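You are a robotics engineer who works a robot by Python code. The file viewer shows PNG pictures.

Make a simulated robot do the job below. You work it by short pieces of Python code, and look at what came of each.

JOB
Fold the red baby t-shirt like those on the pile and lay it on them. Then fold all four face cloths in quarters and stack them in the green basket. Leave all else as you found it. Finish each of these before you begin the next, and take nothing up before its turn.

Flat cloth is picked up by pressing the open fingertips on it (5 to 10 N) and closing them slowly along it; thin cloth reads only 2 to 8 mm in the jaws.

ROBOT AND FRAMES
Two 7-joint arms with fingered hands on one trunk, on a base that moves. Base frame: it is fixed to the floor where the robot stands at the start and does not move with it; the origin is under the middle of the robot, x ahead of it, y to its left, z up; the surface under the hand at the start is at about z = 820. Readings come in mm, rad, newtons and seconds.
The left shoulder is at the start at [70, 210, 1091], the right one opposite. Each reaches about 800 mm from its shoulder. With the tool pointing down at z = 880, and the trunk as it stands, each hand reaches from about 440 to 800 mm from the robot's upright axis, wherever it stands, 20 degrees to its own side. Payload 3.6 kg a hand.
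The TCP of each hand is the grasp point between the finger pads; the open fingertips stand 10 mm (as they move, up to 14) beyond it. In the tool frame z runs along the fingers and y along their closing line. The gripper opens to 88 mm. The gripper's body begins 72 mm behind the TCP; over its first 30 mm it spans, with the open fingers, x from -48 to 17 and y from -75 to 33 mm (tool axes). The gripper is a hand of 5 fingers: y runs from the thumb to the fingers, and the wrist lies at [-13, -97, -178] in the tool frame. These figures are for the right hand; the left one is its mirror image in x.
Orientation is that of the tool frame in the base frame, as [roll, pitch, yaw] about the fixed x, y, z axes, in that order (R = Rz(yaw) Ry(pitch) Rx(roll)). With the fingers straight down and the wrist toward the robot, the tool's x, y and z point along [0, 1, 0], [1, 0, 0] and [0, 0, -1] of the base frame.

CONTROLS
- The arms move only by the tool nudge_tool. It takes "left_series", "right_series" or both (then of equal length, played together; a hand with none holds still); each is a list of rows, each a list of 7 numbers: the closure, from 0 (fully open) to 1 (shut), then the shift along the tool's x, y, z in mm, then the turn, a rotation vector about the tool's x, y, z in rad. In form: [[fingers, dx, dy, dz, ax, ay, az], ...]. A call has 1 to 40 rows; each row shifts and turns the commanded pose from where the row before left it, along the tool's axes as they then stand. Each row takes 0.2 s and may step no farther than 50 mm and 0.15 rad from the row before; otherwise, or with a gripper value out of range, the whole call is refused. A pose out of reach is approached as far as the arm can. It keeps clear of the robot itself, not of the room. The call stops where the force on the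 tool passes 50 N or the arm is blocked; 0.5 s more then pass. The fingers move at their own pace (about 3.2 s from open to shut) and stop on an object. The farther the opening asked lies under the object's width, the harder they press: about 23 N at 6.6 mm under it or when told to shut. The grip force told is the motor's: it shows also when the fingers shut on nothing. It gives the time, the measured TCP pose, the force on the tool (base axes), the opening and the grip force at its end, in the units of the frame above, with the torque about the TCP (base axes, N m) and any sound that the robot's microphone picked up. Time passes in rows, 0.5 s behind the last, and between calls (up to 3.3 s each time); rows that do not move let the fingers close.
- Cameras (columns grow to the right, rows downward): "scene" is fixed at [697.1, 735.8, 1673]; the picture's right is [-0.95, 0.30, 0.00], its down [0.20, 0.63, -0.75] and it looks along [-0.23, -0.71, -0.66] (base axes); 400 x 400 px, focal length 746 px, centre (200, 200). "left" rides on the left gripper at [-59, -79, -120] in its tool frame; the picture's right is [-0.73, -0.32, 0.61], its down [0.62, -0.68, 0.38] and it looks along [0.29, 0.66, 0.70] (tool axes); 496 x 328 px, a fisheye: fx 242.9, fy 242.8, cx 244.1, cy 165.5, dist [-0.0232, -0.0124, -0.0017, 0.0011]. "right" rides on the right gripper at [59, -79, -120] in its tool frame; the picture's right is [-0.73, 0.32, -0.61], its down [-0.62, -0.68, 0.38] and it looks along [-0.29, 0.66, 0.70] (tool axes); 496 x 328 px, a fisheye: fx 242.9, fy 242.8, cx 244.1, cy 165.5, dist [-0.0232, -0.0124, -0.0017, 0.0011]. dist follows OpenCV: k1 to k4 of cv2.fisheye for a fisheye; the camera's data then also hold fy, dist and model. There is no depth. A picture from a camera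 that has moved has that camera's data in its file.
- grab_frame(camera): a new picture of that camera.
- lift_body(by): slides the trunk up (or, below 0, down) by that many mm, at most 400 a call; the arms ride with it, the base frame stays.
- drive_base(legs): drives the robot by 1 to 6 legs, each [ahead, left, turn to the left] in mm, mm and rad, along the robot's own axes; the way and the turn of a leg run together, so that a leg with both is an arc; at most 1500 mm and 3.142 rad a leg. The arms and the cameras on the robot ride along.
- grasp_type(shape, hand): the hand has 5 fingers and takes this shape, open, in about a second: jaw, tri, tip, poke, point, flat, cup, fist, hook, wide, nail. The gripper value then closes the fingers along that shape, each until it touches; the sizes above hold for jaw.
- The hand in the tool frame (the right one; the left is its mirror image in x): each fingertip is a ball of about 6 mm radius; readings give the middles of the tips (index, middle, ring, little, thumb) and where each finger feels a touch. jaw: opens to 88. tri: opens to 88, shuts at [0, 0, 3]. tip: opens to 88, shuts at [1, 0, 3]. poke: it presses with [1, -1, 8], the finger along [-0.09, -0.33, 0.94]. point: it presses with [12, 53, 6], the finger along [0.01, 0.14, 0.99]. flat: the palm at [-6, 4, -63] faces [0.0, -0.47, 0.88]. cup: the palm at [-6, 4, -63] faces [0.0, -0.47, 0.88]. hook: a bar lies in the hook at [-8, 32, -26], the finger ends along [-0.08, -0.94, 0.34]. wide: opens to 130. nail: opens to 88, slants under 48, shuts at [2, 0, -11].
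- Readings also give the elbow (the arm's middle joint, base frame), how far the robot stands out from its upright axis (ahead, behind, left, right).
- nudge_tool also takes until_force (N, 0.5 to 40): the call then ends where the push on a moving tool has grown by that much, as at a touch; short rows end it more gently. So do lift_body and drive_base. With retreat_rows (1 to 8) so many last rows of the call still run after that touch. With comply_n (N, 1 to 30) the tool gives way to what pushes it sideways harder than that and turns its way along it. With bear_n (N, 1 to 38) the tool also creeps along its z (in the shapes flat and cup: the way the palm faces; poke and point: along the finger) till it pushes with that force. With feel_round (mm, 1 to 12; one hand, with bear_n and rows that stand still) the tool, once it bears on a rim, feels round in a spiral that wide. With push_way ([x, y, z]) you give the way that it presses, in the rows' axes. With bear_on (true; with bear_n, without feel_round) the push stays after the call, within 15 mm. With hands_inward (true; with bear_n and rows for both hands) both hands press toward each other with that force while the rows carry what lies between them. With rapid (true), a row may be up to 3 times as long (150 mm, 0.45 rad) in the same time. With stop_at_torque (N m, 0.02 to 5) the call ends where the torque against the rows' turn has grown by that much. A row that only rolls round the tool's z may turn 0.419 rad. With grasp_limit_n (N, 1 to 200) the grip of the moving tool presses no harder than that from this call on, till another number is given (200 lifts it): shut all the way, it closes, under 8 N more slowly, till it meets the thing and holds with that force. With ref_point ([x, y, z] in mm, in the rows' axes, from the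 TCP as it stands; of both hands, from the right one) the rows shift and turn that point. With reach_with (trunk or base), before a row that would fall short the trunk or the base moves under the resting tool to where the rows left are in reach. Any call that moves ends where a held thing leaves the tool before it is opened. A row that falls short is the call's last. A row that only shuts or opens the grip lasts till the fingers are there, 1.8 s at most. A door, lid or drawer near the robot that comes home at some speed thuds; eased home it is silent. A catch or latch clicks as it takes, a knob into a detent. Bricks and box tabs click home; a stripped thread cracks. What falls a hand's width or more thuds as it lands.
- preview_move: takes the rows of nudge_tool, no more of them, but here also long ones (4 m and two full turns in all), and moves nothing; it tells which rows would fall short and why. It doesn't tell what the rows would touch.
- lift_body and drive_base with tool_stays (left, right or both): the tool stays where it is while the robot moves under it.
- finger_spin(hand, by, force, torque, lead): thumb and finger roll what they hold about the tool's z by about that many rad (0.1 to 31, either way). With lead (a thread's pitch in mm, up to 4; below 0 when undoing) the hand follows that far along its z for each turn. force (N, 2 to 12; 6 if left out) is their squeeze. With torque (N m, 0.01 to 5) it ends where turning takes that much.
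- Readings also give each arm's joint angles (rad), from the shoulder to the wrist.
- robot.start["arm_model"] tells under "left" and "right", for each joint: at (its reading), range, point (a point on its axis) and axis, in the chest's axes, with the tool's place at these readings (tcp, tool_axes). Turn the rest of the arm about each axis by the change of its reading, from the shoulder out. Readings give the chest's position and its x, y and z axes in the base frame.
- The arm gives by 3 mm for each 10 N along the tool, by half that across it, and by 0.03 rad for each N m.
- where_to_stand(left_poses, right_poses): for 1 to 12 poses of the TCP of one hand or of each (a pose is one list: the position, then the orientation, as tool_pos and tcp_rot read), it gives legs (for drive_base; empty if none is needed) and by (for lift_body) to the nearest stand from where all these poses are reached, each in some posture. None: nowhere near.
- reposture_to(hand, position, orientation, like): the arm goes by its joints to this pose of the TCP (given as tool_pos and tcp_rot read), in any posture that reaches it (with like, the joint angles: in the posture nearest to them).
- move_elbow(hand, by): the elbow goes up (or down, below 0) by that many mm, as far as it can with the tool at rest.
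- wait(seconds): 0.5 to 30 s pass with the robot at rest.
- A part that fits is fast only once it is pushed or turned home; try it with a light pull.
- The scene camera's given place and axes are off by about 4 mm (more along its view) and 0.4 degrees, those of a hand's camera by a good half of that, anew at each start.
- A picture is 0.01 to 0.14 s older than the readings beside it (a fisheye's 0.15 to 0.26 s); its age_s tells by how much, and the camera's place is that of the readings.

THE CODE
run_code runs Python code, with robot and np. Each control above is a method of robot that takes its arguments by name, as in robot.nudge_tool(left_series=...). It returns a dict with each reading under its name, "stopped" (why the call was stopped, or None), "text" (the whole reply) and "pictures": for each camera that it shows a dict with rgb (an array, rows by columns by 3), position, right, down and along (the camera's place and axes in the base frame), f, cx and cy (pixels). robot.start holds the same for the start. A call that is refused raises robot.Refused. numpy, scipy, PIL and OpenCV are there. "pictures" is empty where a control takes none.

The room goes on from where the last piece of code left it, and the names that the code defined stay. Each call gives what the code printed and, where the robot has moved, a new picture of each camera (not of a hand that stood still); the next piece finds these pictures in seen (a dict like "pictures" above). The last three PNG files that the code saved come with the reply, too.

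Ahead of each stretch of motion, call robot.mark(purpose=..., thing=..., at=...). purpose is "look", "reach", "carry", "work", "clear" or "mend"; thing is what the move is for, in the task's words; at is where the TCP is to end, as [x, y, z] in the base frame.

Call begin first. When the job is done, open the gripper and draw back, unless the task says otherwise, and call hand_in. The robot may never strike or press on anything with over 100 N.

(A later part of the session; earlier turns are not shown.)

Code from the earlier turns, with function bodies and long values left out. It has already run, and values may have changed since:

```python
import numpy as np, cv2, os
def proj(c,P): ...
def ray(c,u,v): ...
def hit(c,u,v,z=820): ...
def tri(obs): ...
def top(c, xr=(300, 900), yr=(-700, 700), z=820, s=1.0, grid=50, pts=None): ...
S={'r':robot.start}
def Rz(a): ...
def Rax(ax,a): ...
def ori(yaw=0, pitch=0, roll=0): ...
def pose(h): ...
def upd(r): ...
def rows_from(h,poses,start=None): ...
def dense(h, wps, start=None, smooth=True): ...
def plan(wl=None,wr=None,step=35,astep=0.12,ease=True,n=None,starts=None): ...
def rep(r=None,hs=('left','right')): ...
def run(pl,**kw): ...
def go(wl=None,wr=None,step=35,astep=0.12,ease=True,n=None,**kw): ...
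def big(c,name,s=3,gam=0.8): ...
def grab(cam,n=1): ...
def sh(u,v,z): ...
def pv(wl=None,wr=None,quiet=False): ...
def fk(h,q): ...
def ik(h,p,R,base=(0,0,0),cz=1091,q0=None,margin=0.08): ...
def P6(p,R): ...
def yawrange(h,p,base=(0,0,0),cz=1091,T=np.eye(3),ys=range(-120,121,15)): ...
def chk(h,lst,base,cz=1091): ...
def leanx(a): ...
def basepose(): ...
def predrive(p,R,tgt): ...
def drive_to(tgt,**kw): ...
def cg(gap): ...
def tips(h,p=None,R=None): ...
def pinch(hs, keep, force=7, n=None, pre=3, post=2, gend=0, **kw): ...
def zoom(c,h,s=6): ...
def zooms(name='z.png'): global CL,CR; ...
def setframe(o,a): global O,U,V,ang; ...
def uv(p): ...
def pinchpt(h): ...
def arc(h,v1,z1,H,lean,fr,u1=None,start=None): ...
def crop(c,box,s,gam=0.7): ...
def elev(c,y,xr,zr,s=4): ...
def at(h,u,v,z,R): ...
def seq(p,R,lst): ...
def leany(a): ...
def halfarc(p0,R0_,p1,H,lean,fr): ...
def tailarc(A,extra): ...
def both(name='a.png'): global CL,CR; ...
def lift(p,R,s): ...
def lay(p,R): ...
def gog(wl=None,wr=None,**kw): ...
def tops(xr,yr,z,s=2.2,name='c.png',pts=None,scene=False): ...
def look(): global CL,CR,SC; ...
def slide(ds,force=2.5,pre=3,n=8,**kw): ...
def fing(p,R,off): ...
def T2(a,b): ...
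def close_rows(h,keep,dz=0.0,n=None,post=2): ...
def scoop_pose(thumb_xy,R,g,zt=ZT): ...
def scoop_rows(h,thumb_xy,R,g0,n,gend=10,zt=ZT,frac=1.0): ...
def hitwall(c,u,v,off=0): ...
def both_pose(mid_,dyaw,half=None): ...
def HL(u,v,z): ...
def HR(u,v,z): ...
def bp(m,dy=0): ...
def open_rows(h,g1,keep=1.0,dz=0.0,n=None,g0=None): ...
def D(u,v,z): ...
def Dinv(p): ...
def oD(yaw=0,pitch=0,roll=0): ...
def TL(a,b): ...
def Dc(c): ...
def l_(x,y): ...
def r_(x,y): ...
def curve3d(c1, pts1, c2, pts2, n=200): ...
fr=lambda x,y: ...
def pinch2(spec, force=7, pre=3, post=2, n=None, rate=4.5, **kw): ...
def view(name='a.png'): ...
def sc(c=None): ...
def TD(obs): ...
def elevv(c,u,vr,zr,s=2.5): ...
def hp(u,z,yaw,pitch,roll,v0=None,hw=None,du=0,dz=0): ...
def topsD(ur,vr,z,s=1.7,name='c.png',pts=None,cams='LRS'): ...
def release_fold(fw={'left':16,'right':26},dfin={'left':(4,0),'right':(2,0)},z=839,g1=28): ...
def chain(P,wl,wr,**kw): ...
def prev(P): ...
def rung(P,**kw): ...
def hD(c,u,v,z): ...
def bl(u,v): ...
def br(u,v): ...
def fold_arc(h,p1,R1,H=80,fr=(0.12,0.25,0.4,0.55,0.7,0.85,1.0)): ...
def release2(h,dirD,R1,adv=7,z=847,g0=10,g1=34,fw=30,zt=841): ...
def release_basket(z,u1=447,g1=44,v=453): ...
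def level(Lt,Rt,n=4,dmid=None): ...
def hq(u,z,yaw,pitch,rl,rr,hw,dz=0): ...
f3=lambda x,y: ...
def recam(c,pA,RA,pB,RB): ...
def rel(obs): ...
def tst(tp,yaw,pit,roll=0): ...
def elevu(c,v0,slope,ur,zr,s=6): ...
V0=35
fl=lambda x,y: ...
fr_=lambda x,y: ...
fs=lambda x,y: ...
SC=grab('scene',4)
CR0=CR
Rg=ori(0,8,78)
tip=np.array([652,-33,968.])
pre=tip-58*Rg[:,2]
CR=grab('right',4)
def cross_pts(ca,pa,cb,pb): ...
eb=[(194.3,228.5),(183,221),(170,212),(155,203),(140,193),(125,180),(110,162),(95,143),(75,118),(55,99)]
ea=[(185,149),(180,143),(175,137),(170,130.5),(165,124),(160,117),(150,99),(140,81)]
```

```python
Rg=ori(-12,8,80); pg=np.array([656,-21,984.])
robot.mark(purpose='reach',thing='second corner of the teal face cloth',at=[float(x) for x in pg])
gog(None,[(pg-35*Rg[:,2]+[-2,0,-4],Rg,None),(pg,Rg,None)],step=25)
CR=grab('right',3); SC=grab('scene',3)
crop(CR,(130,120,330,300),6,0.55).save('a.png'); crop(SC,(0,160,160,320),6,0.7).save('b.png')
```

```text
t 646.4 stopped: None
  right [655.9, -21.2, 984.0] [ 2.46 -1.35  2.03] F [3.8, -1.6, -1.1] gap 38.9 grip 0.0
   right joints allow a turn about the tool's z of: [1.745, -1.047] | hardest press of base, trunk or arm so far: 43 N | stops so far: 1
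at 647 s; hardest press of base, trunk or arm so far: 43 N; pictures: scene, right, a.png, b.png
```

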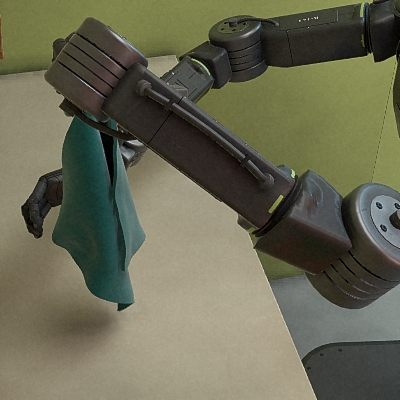

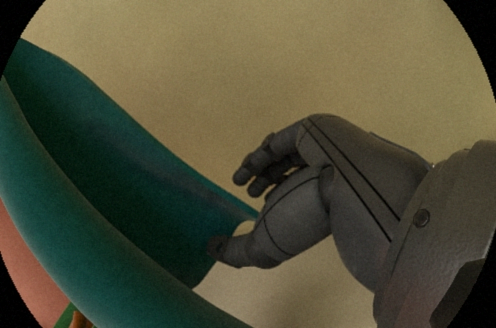

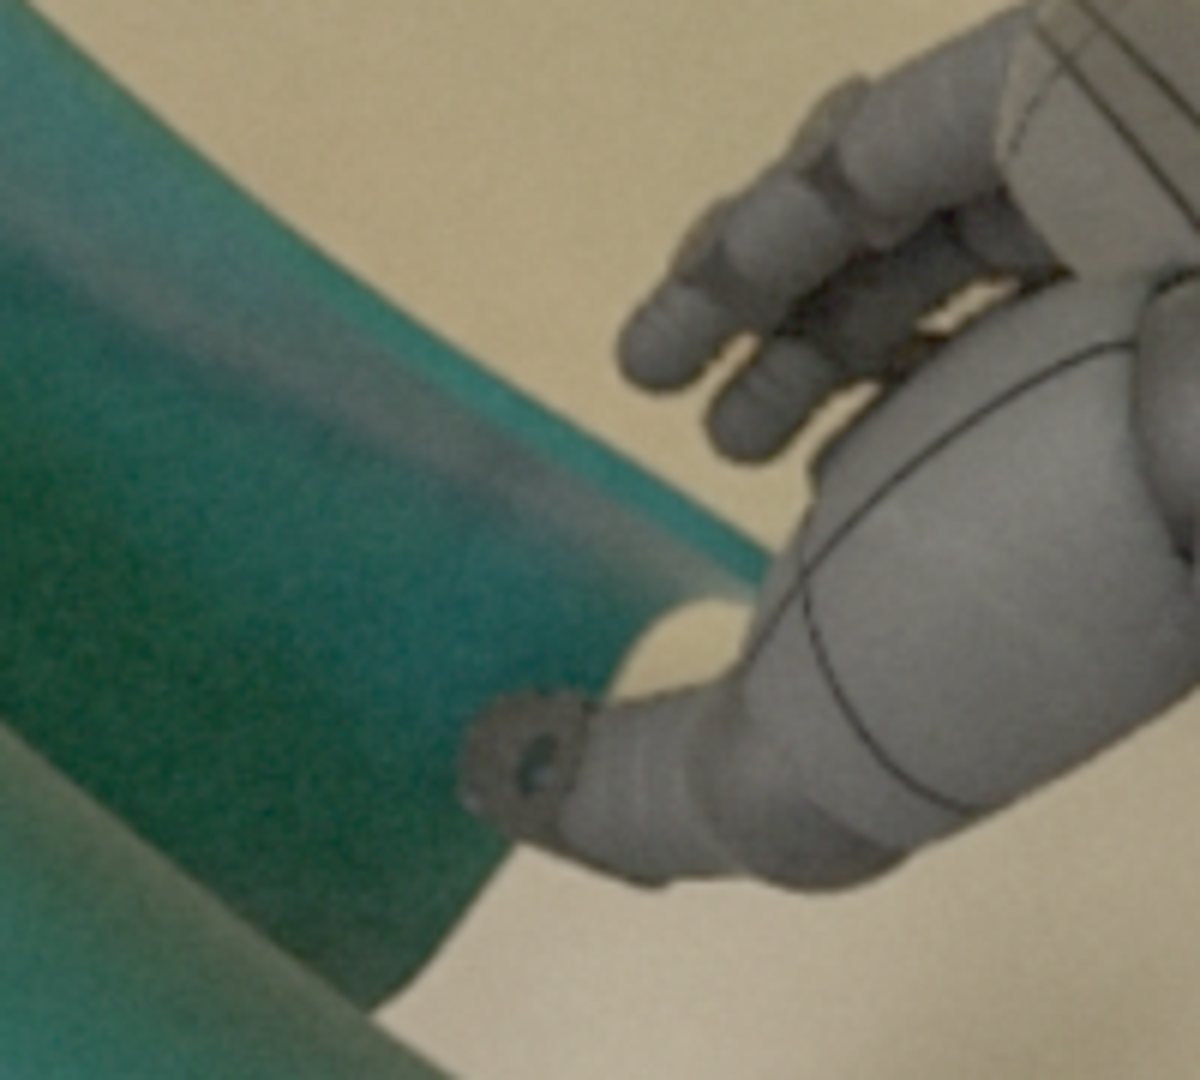

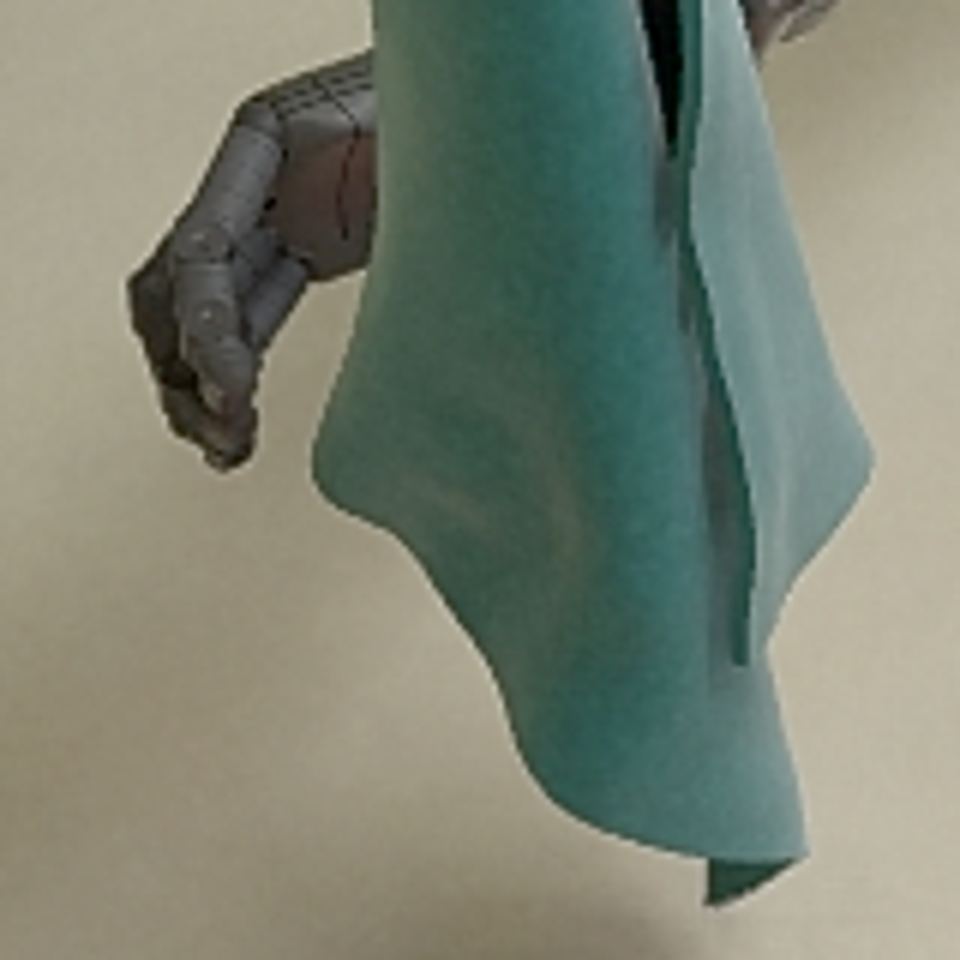

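```python
p,R=pose('right'); q=p+5*R[:,2]+2*R[:,1]
run({'right':[((p+q)/2,R,cg(30)),(q,R,cg(20)),(q,R,1.0),(q,R,1.0)]},grasp_limit_n=12)
print(S['r']['right_fingertips'], S['r'].get('right_finger_touch'))
CR=grab('right',3); SC=grab('scene',3)
crop(CR,(130,120,330,300),6,0.55).save('a.png'); crop(SC,(0,160,160,320),6,0.7).save('b.png')
```

```text
t 650.2 stopped: None
  right [658.8, -16.6, 984.1] [ 2.46 -1.35  2.03] F [3.8, -1.5, -1.5] gap 0.0 grip 12.3
   left_mean force: [0.51, -0.65, 1.05] | right_mean force: [3.79, -1.61, -1.37] | right joints allow a turn about the tool's z of: [1.745, -1.047] | hardest press of base, trunk or arm so far: 43 N | stops so far: 1
[[1.6, 3.3, 3.1], [-10.1, 2.5, 4.5], [-23.2, -1.3, -0.4], [-34.9, -0.3, -9.9], [-0.7, -7.1, 3.1]] None
at 650 s; hardest press of base, trunk or arm so far: 43 N; pictures: scene, right, a.png, b.png
```

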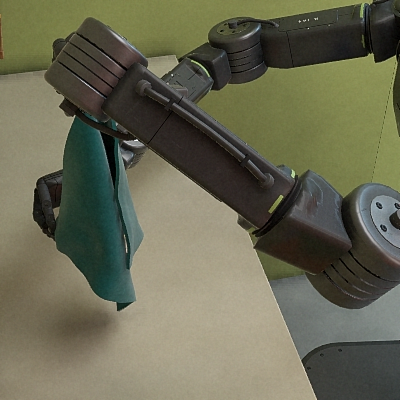

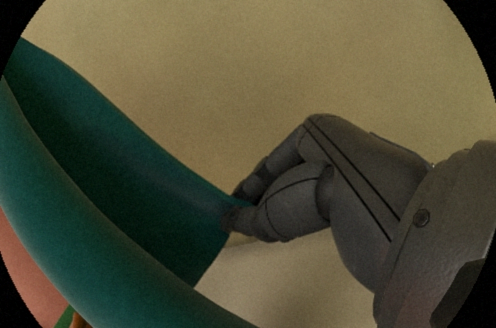

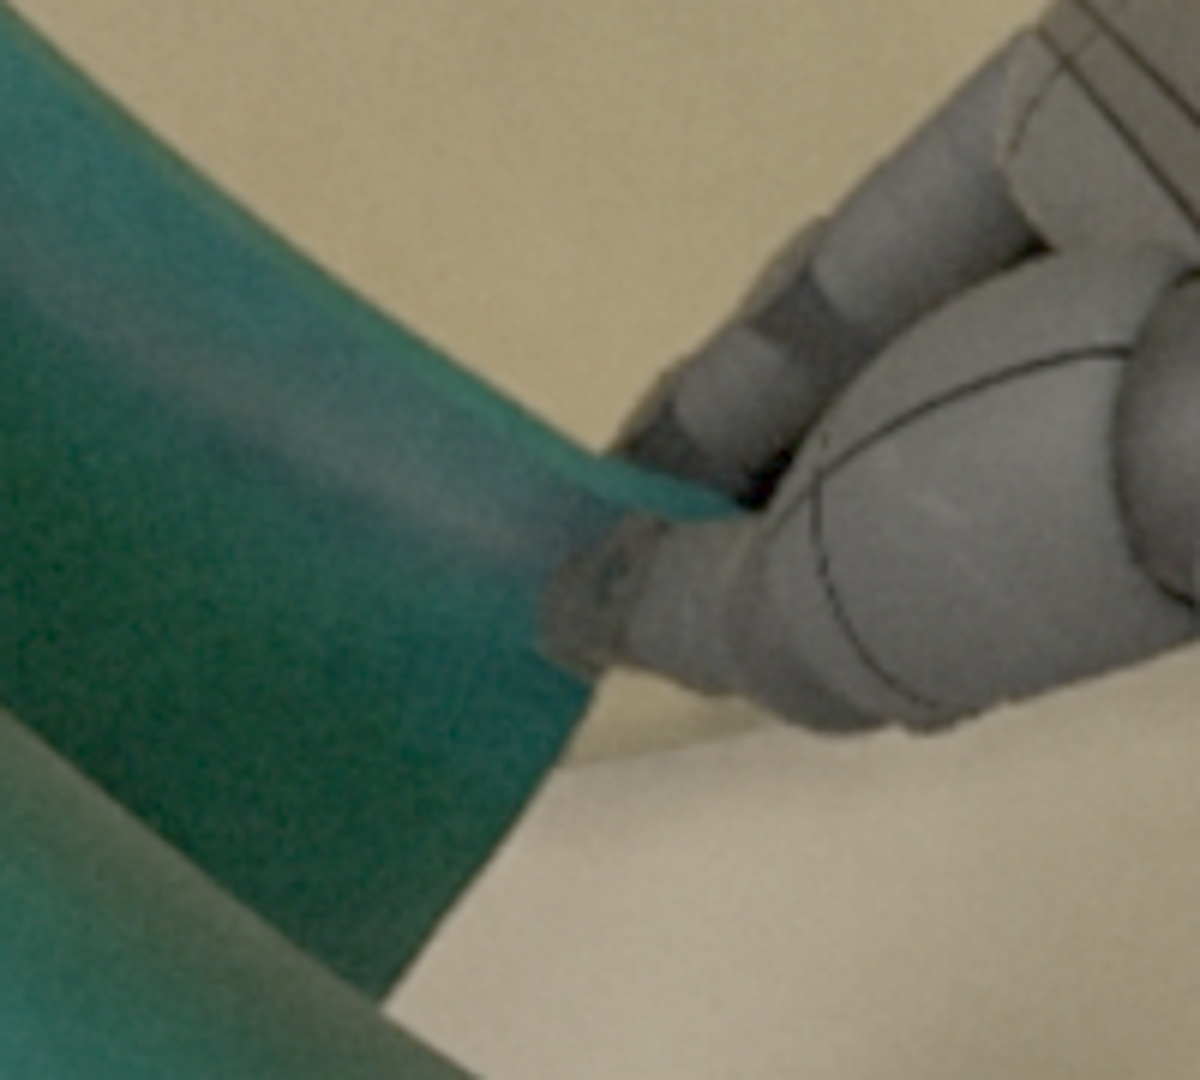

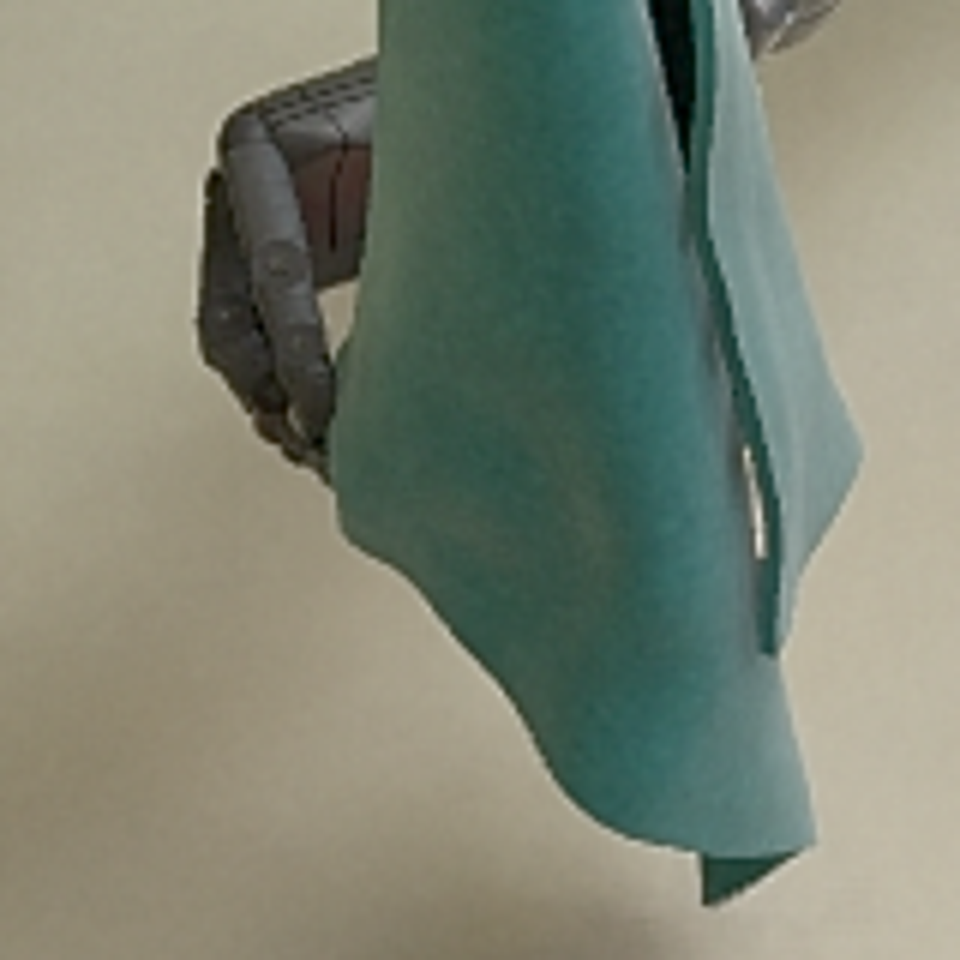

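```python
print(S['r']['text'])
print([k for k in S['r'].keys()])
CR=grab('right',6)
crop(CR,(195,170,285,260),12,0.45).save('a.png')
CL=grab('left',2); big(CL,'c.png',3)
```

```text
t: 650.2
left_tool_pos: [593.1, 20.8, 1204.6]
left_tcp_rot: [2.752, -0.131, -0.152]
left_contact_force: [0.1, -0.7, 1.1]
left_mean force: [0.51, -0.65, 1.05]
left_torque: [0.24, -0.02, -0.02]
left_finger_gap: 5.3
left_grip_force: 11.9
left_shape: jaw
left_fingertips: [[-4.3, 9.2, 2.9], [10.0, 6.6, 1.6], [22.9, 3.1, 0.6], [35.1, 5.3, -10.1], [-1.2, -2.8, 0.9]]
left_joint angles: [1.927, 0.698, -1.328, 1.075, 2.396, -1.408, -0.946]
left_elbow: [396.0, 312.0, 1184.0]
right_tool_pos: [658.8, -16.6, 984.1]
right_tcp_rot: [2.461, -1.348, 2.026]
right_contact_force: [3.8, -1.5, -1.5]
right_mean force: [3.79, -1.61, -1.37]
right_torque: [0.22, -0.03, 0.41]
right_finger_gap: 0.0
right_grip_force: 12.3
right_shape: jaw
right_fingertips: [[1.6, 3.3, 3.1], [-10.1, 2.5, 4.5], [-23.2, -1.3, -0.4], [-34.9, -0.3, -9.9], [-0.7, -7.1, 3.1]]
right_joint angles: [1.309, 0.283, -1.471, 1.255, 2.381, 0.009, 0.295]
right_elbow: [281.0, -335.0, 1014.0]
right joints allow a turn about the tool's z of: [1.745, -1.047]
trunk travel left (down, up): [-625.0, 315.0]
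robot x, y, heading: [2.0, 14.8, -0.266]
stands out: [680.0, 270.0, 460.0, 340.0]
chest position: [5.1, 18.9, 1089.5]
chest axes: [[0.9651, -0.262, -0.0036], [0.262, 0.9651, -0.0009], [0.0037, -0.0001, 1.0]]
hardest press of base, trunk or arm so far: 43 N
stops so far: 1
['stopped', 'text', 't', 'left_tool_pos', 'left_tcp_rot', 'left_contact_force', 'left_torque', 'left_finger_gap', 'left_grip_force', 'left_shape', 'left_fingertips', 'left_joint angles', 'left_elbow', 'right_tool_pos', 'right_tcp_rot', 'right_contact_force', 'right_torque', 'right_finger_gap', 'right_grip_force', 'right_shape', 'right_fingertips', 'right_joint angles', 'right_elbow', 'trunk travel left (down, up)', 'robot x, y, heading', 'stands out', 'chest position', 'chest axes', 'pictures', 'arm_model', "left joints allow a turn about the tool's z of", "right joints allow a turn about the tool's z of", 'stopped in row 9 (right hand)', 'left_mean force', 'right_mean force', 'right_touch', 'stopped in row 4 (right hand)', 'left hand out of reach, approached as far as the arm can', 'stopped in row 8 (right hand)', 'left_touch', 'the right wrist leant on something, up to 44 N', 'hardest press of base, trunk or arm so far', 'stops so far', 'the right wrist leant on something, up to 11 N', 'stopped in row 4 (left hand)', 'stopped in row 5 (right hand)']
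at 650 s; hardest press of base, trunk or arm so far: 43 N; pictures: a.png, c.png
```

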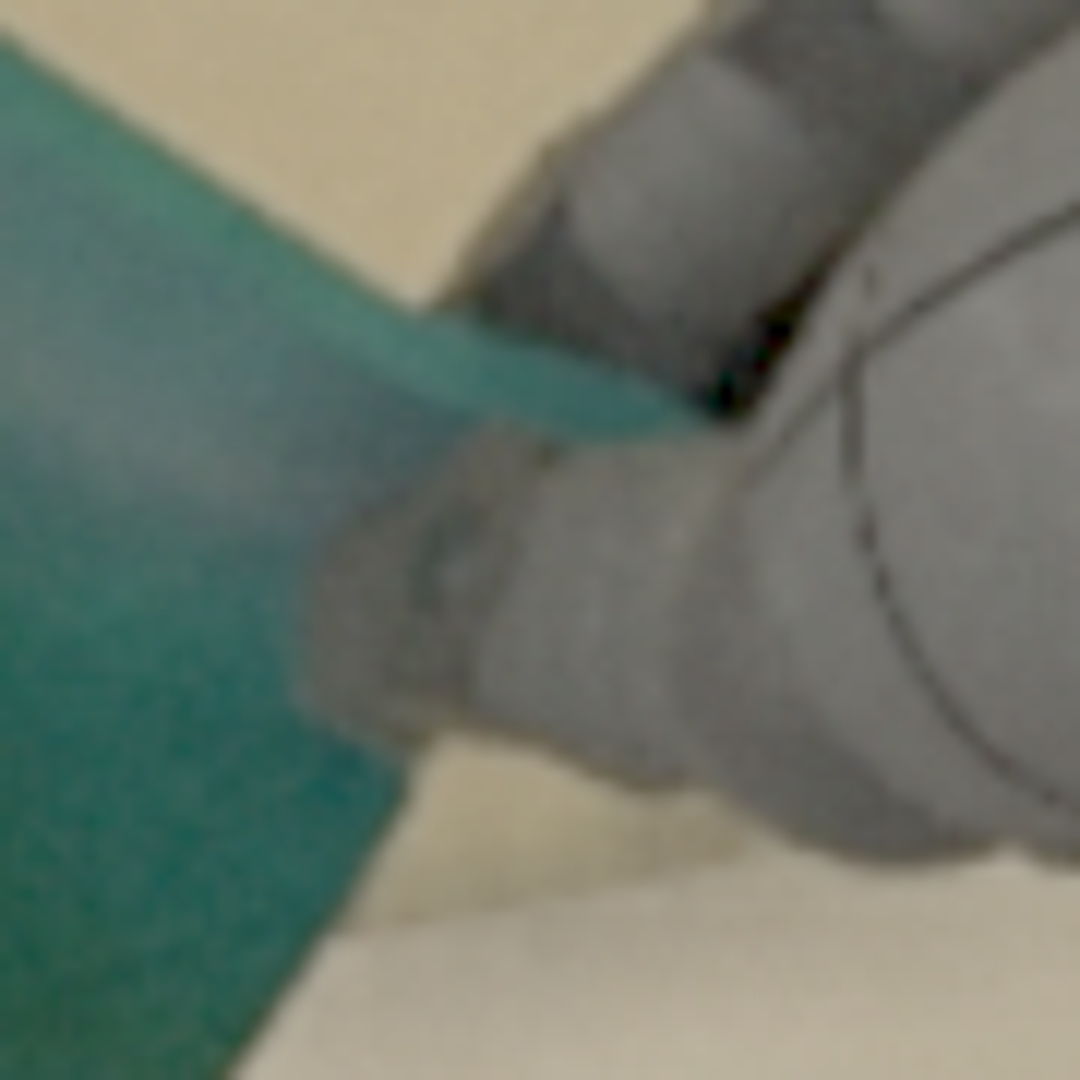

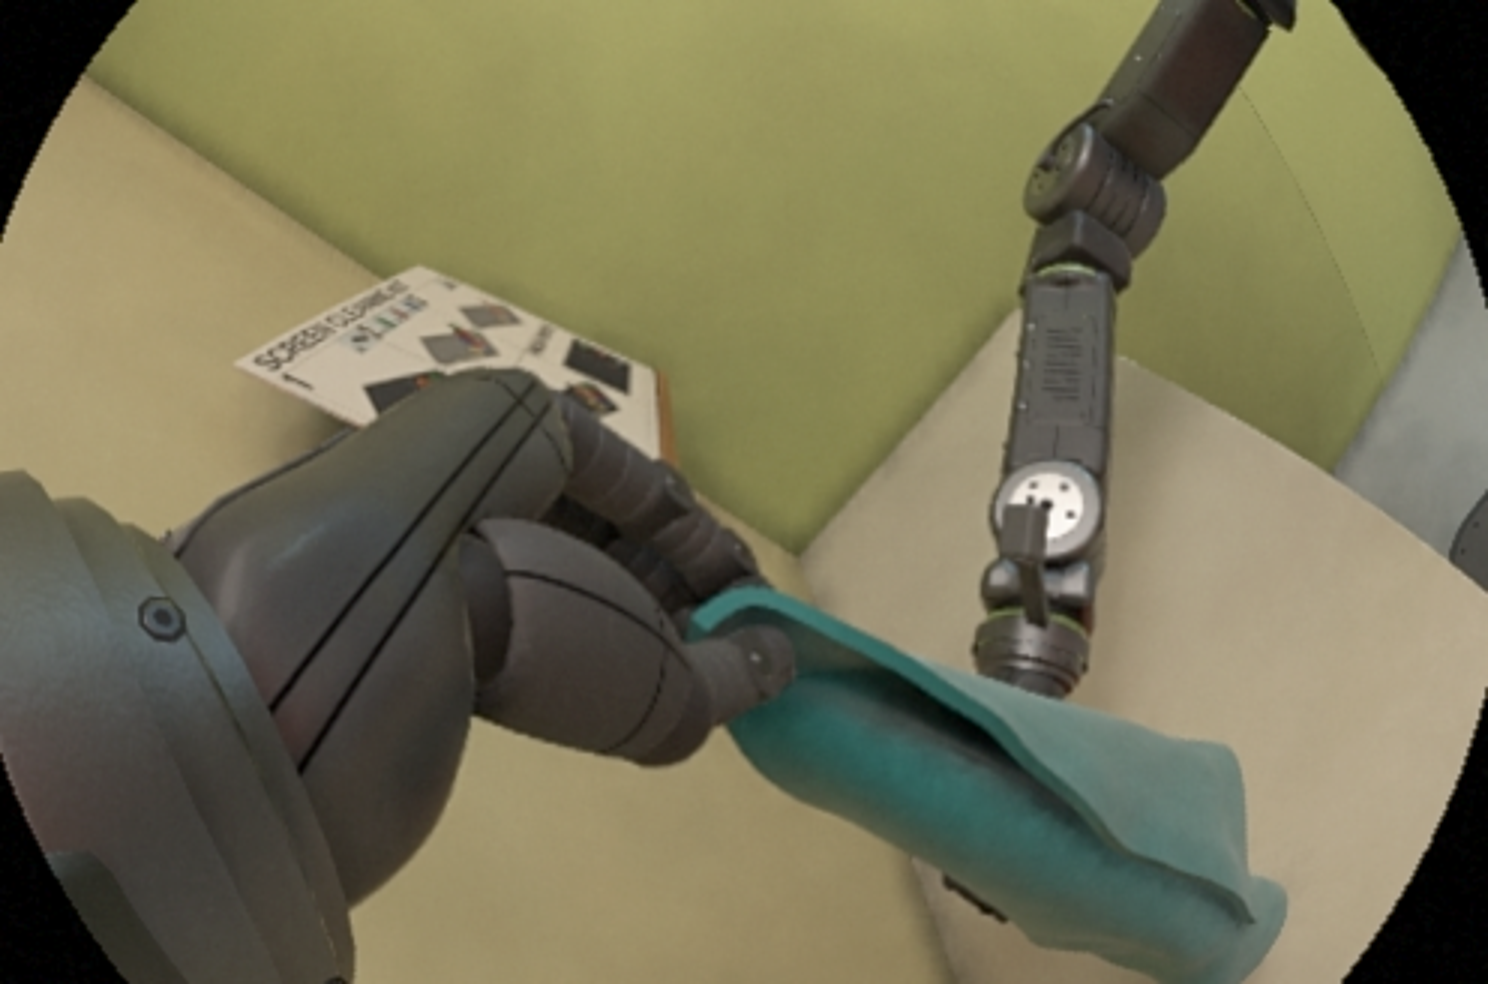

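```python
Lt=(D(655,V0+113,1105),ori(-110,8,30)); Rt=(D(655,V0-113,1105),oD(12,30,16))
wl,wr=level(Lt,Rt,n=4)
print(pv(wl,wr,quiet=True))
for a,b in zip(wl,wr): print(a[0].round(0),b[0].round(0),(b[0]+b[1]@np.array([-13,-97,-178])).round(0),(a[0]+a[1]@np.array([13,-97,-178])).round(0))
robot.mark(purpose='work',thing='spread the teal face cloth between both hands',at=[float(x) for x in Rt[0]])
gog(wl[:1],wr[:1],step=30)
print(S['r']['right_fingertips'])
CR=grab('right',3)
crop(CR,(130,120,330,300),6,0.55).save('a.png')
```

```text
every row is in reach
[ 607.   48. 1194.] [ 660.  -51. 1000.] [ 523. -196. 1034.] [ 615.  200. 1329.]
[ 625.   79. 1169.] [ 657.  -88. 1030.] [ 514. -219. 1091.] [ 620.  226. 1310.]
[ 646.   98. 1135.] [ 651. -113. 1070.] [ 502. -223. 1152.] [ 627.  240. 1279.]
[ 664.  102. 1105.] [ 648. -124. 1105.] [ 490. -208. 1202.] [ 631.  240. 1251.]
t 651.8 stopped: None
  left [606.6, 48.0, 1193.3] [ 2.8  -0.23 -0.18] F [-0.4, -0.6, 1.1] gap 5.3 grip 12.3
  right [659.5, -50.8, 1000.2] [ 2.55 -1.07  1.93] F [3.3, -0.5, -2.0] gap 0.0 grip 12.0
   left joints allow a turn about the tool's z of: [0.0, -2.793] | right joints allow a turn about the tool's z of: [1.745, -1.047] | hardest press of base, trunk or arm so far: 43 N | stops so far: 1
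[[1.6, 3.3, 3.1], [-10.1, 2.5, 4.5], [-23.2, -1.3, -0.4], [-34.9, -0.3, -9.9], [-0.7, -7.1, 3.1]]
at 652 s; hardest press of base, trunk or arm so far: 43 N; pictures: scene, right, left, a.png
```

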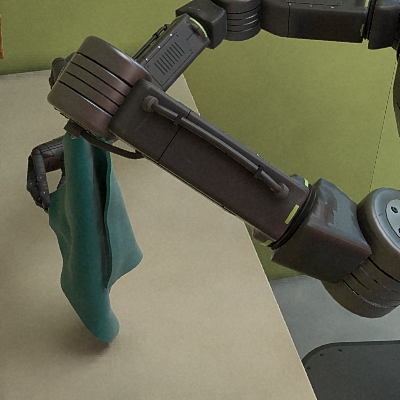

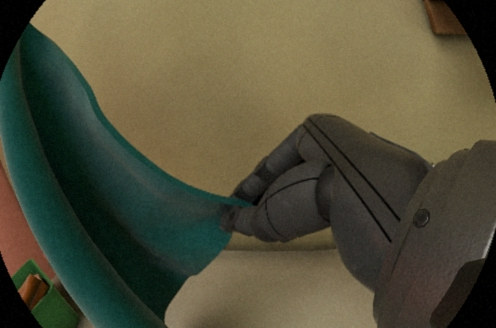

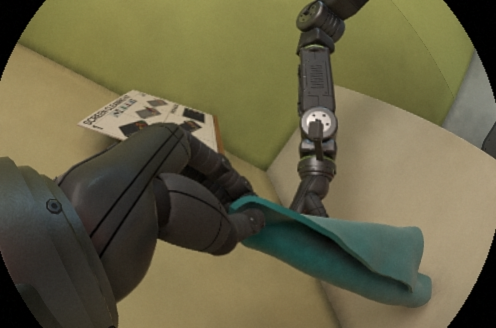

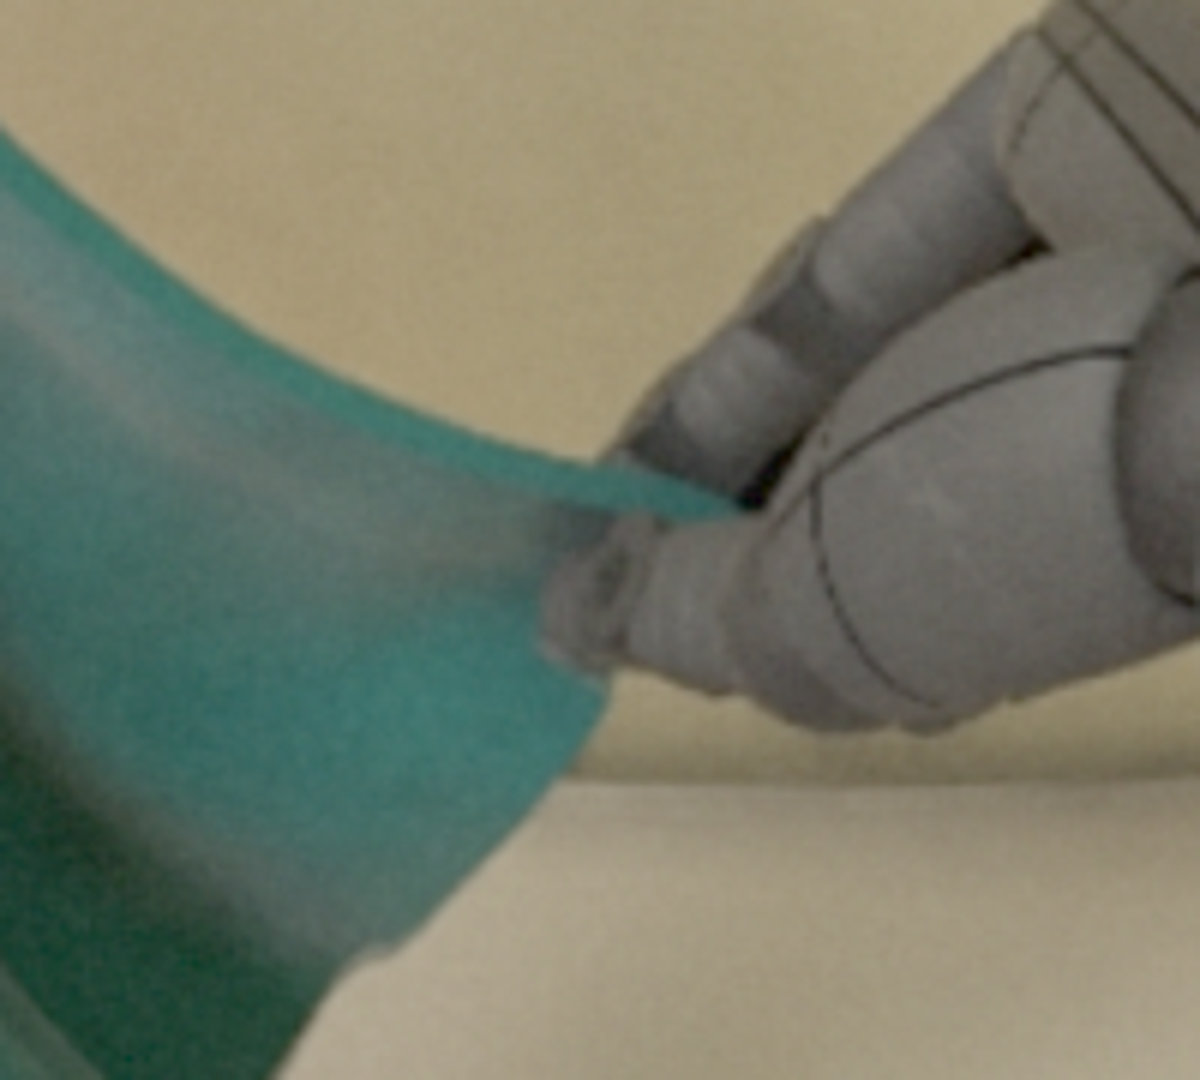

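```python
Lt=(D(655,V0+114,1108),ori(-110,8,30)); Rt=(D(655,V0-114,1108),oD(12,30,16))
up=np.array([0,0,1.])
wl2=[(wl[1][0]+20*up,wl[1][1],None),(wl[2][0]+16*up,wl[2][1],None),(Lt[0],Lt[1],None)]
wr2=[(wr[1][0]+20*up,wr[1][1],None),(wr[2][0]+16*up,wr[2][1],None),(Rt[0],Rt[1],None)]
gog(wl2,wr2,step=25,astep=0.1)
look(); big(CR,'a.png',3); big(SC,'b.png',3); big(CL,'c.png',3)
```

```text
t 658.7 stopped: None
  left [663.9, 103.1, 1108.8] [ 2.98 -0.52 -0.27] F [-0.3, -0.1, 1.6] gap 5.4 grip 12.2
  right [648.6, -124.3, 1108.6] [ 2.61 -0.24  1.85] F [0.9, -0.4, -1.9] gap 0.0 grip 12.5
   left joints allow a turn about the tool's z of: [0.175, -1.047] | right joints allow a turn about the tool's z of: [0.0, -1.396] | hardest press of base, trunk or arm so far: 43 N | stops so far: 1
at 660 s; hardest press of base, trunk or arm so far: 43 N; pictures: scene, right, left, a.png, b.png, c.png
```

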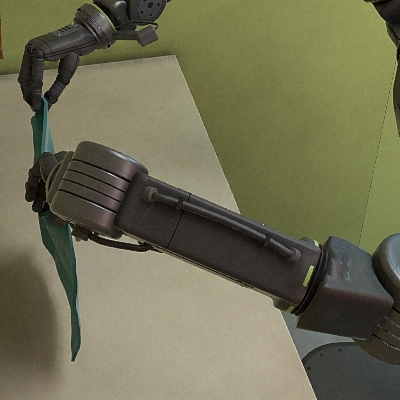

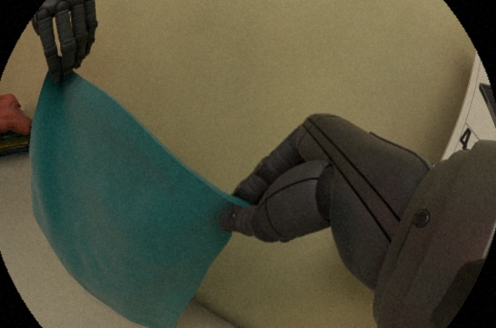

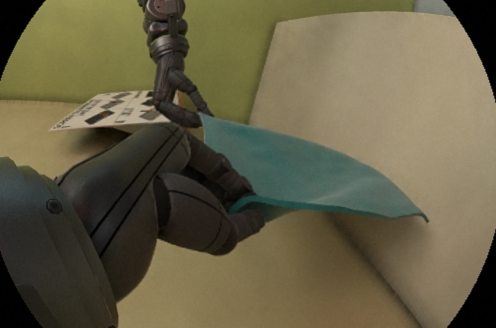

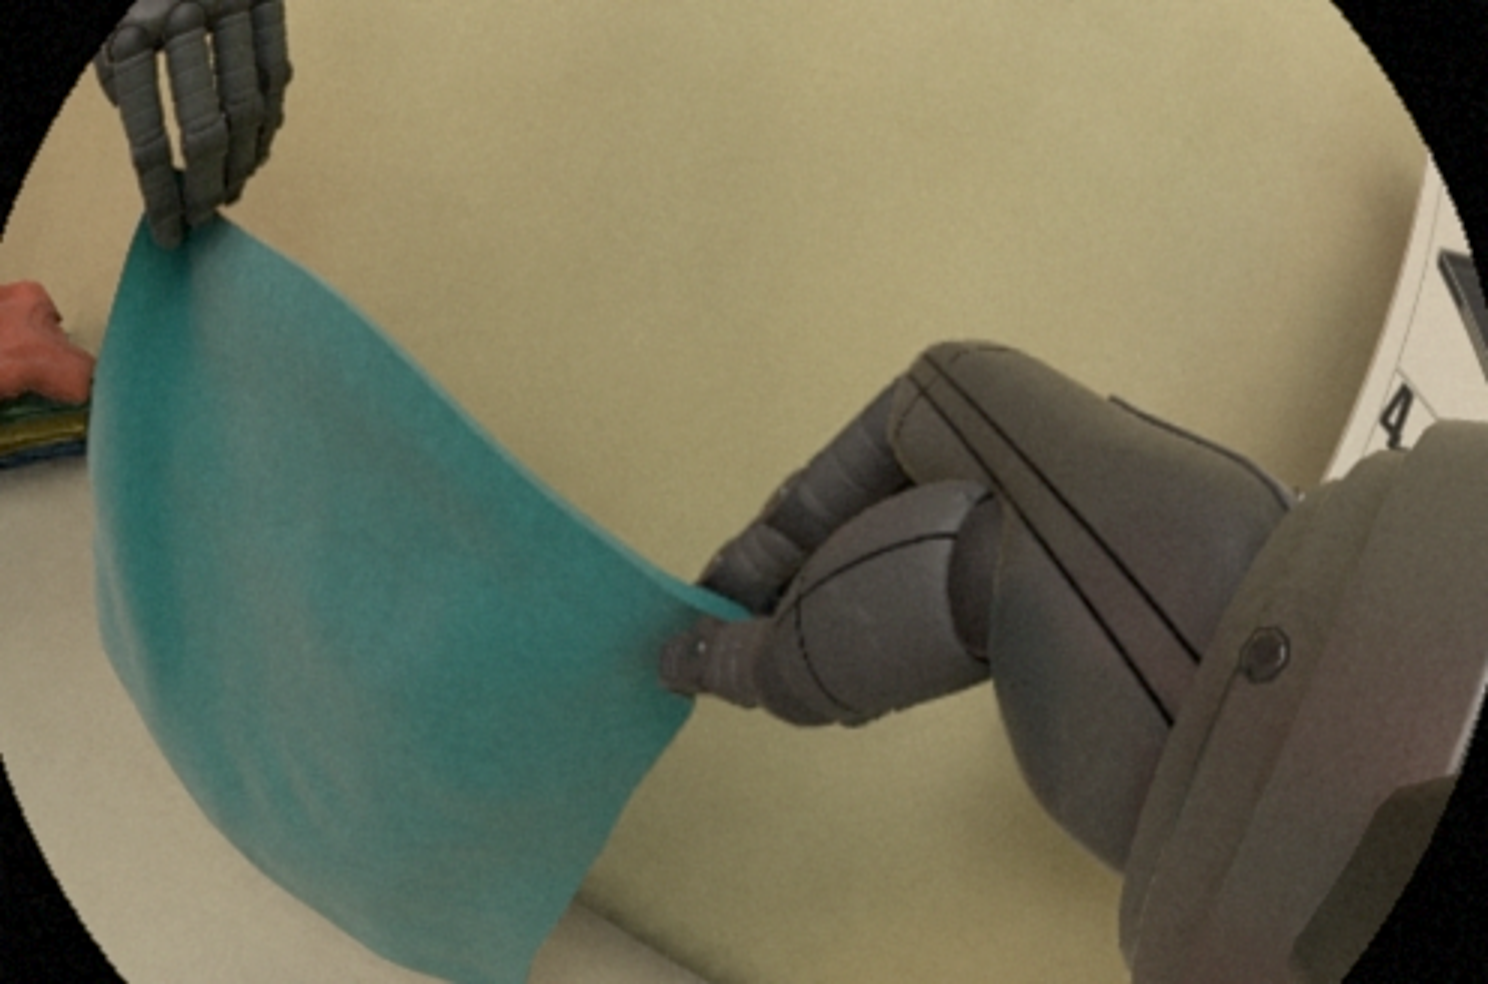

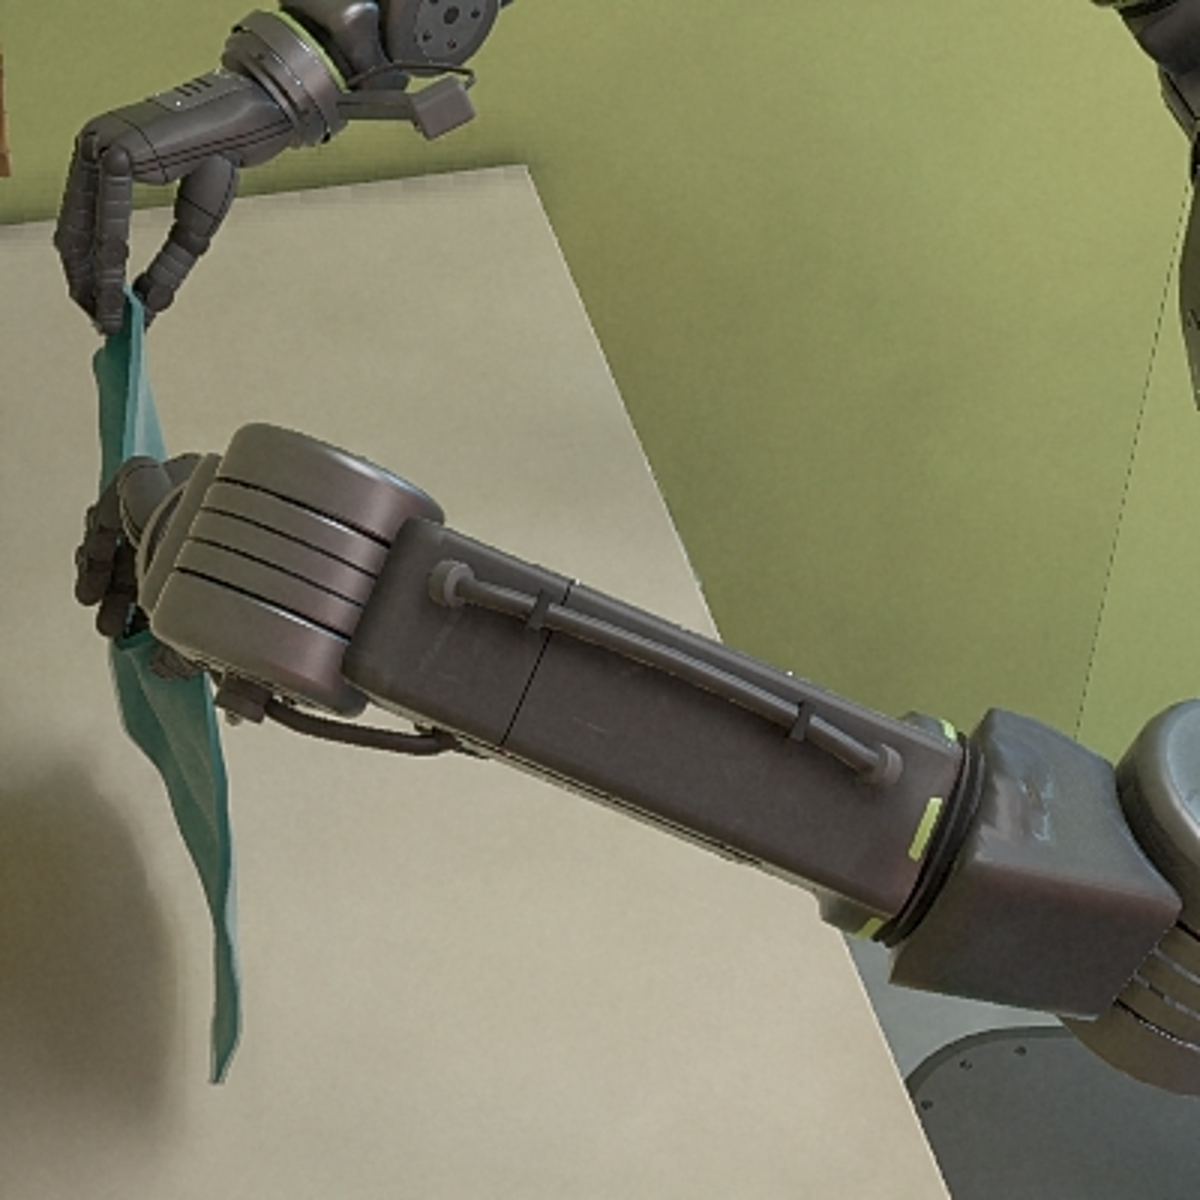

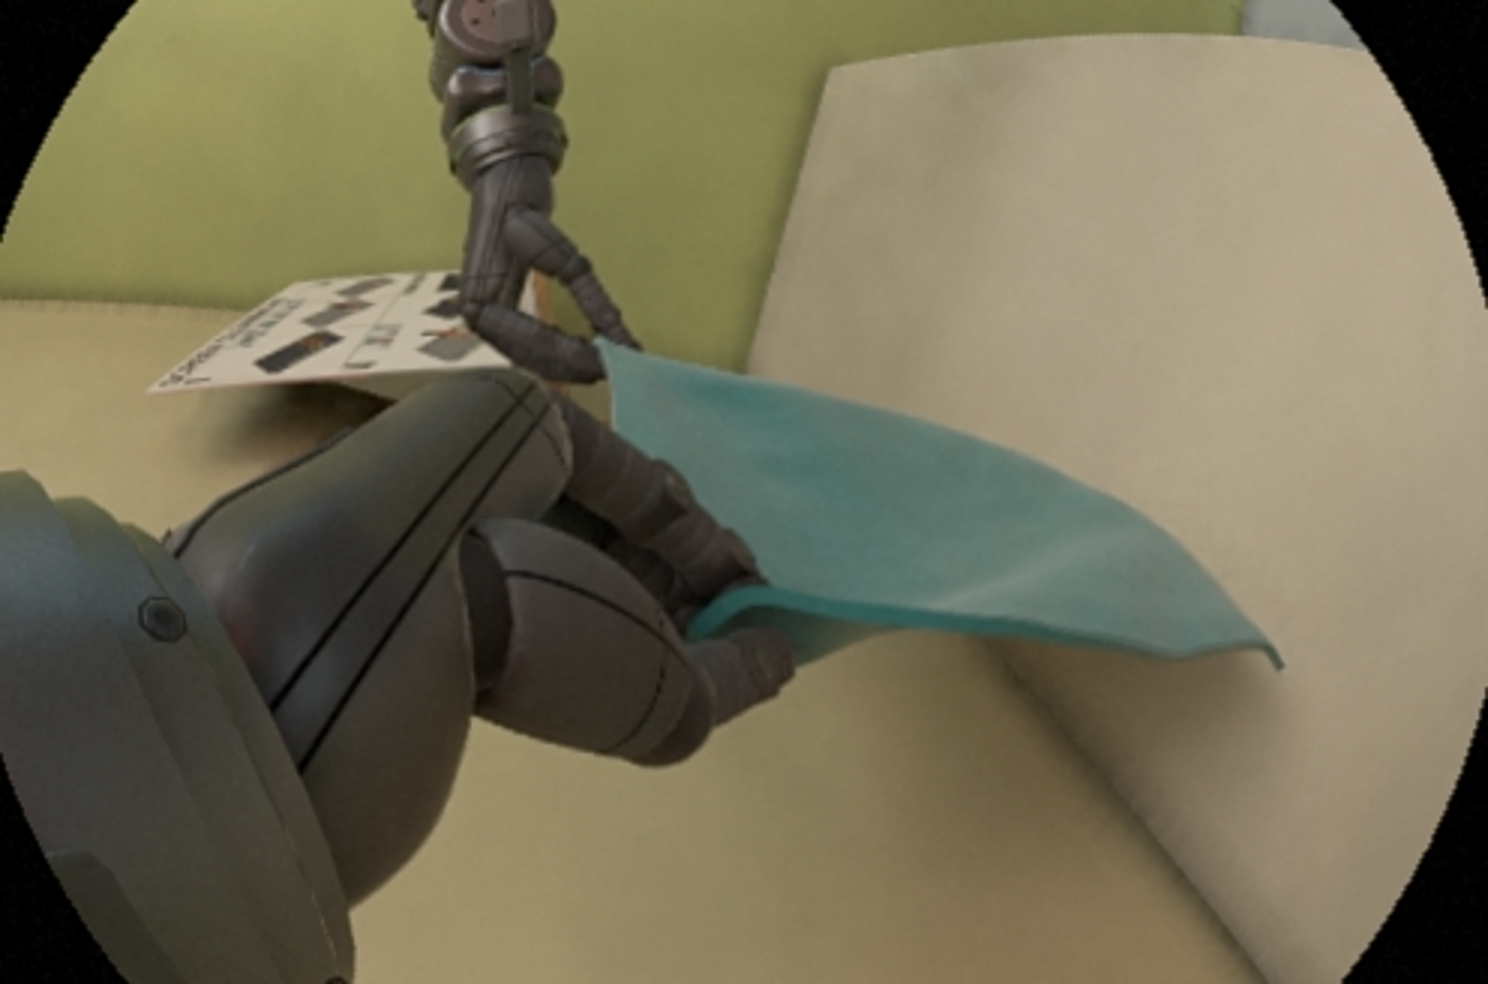

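```python
print('hem left',TD([(CL,1282/3,668/3),(sc(),217/3,1082/3)]), TD([(CR,103/3,648/3),(sc(),217/3,1082/3)]),TD([(CL,1282/3,668/3),(CR,103/3,648/3)]))
print(Dinv(pose('left')[0]),Dinv(pose('right')[0]))
print(S['r']['left_joint angles'],S['r']['right_joint angles'])
def LR(u,z,oL,oR,hw=114,du=0): return (D(u+du,V0+hw,z),oL,None),(D(u,V0-hw,z),oR,None)
W=[LR(672,1094,ori(-110,8,30),oD(12,28,16)),LR(662,1072,ori(-110,8,29),oD(12,28,16)),LR(616,1031,ori(-112,8,25),oD(16,22,16)),LR(568,988,ori(-113,7,20),oD(20,13,16)),LR(520,943,ori(-114,5,15),oD(24,5,16))]
print(pv([w[0] for w in W],[w[1] for w in W],quiet=True))
```

```text
hem left (array([664.7, 165.6, 868.8]), [1.9, 1.9]) (array([660.7, 172.3, 874.3]), [2.5, 2.5]) (array([659.4, 168.7, 879.5]), [3.4, 3.4])
[ 655.09088052  149.1601765  1108.8       ] [ 655.69077268  -78.75316258 1108.6       ]
[1.908, 0.892, -1.571, 1.171, 2.342, -1.243, -1.513] [2.388, 0.171, -2.51, 1.436, 2.475, 0.014, 0.346]
every row is in reach
at 660 s; hardest press of base, trunk or arm so far: 43 N; pictures: scene
```

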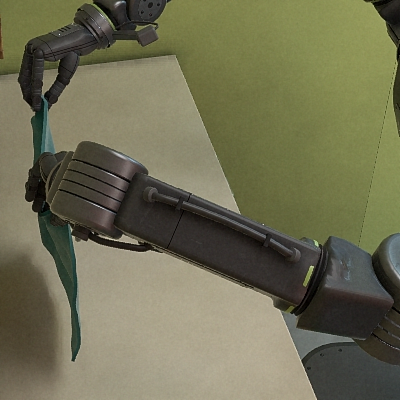

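```python
W=[LR(670,1086,ori(-110,8,30),oD(12,28,16)),LR(660,1063,ori(-110,8,29),oD(12,28,16)),LR(614,1023,ori(-112,8,25),oD(16,22,16)),LR(570,982,ori(-113,7,20),oD(20,13,16)),LR(524,938,ori(-114,5,15),oD(24,5,16))]
robot.mark(purpose='work',thing='lay the teal face cloth down for the first fold',at=[float(x) for x in W[-1][1][0]])
gog([w[0] for w in W],[w[1] for w in W],step=22,astep=0.1)
look(); big(CR,'a.png',3); big(CL,'b.png',3)
topsD((480,740),(-150,220),824,s=1.7,name='c.png')
```

```text
t 664.3 stopped: None
  left [533.7, 111.9, 938.9] [ 3.05 -0.25 -0.39] F [-0.2, -0.6, 1.6] gap 5.4 grip 11.8
  right [517.5, -114.2, 937.0] [ 3.04 -0.28  1.94] F [1.1, -0.3, -1.2] gap 0.0 grip 12.4
   left joints allow a turn about the tool's z of: [1.222, -3.665] | right joints allow a turn about the tool's z of: [0.0, -1.571] | hardest press of base, trunk or arm so far: 43 N | stops so far: 1
at 664 s; hardest press of base, trunk or arm so far: 43 N; pictures: scene, right, left, a.png, b.png, c.png
```

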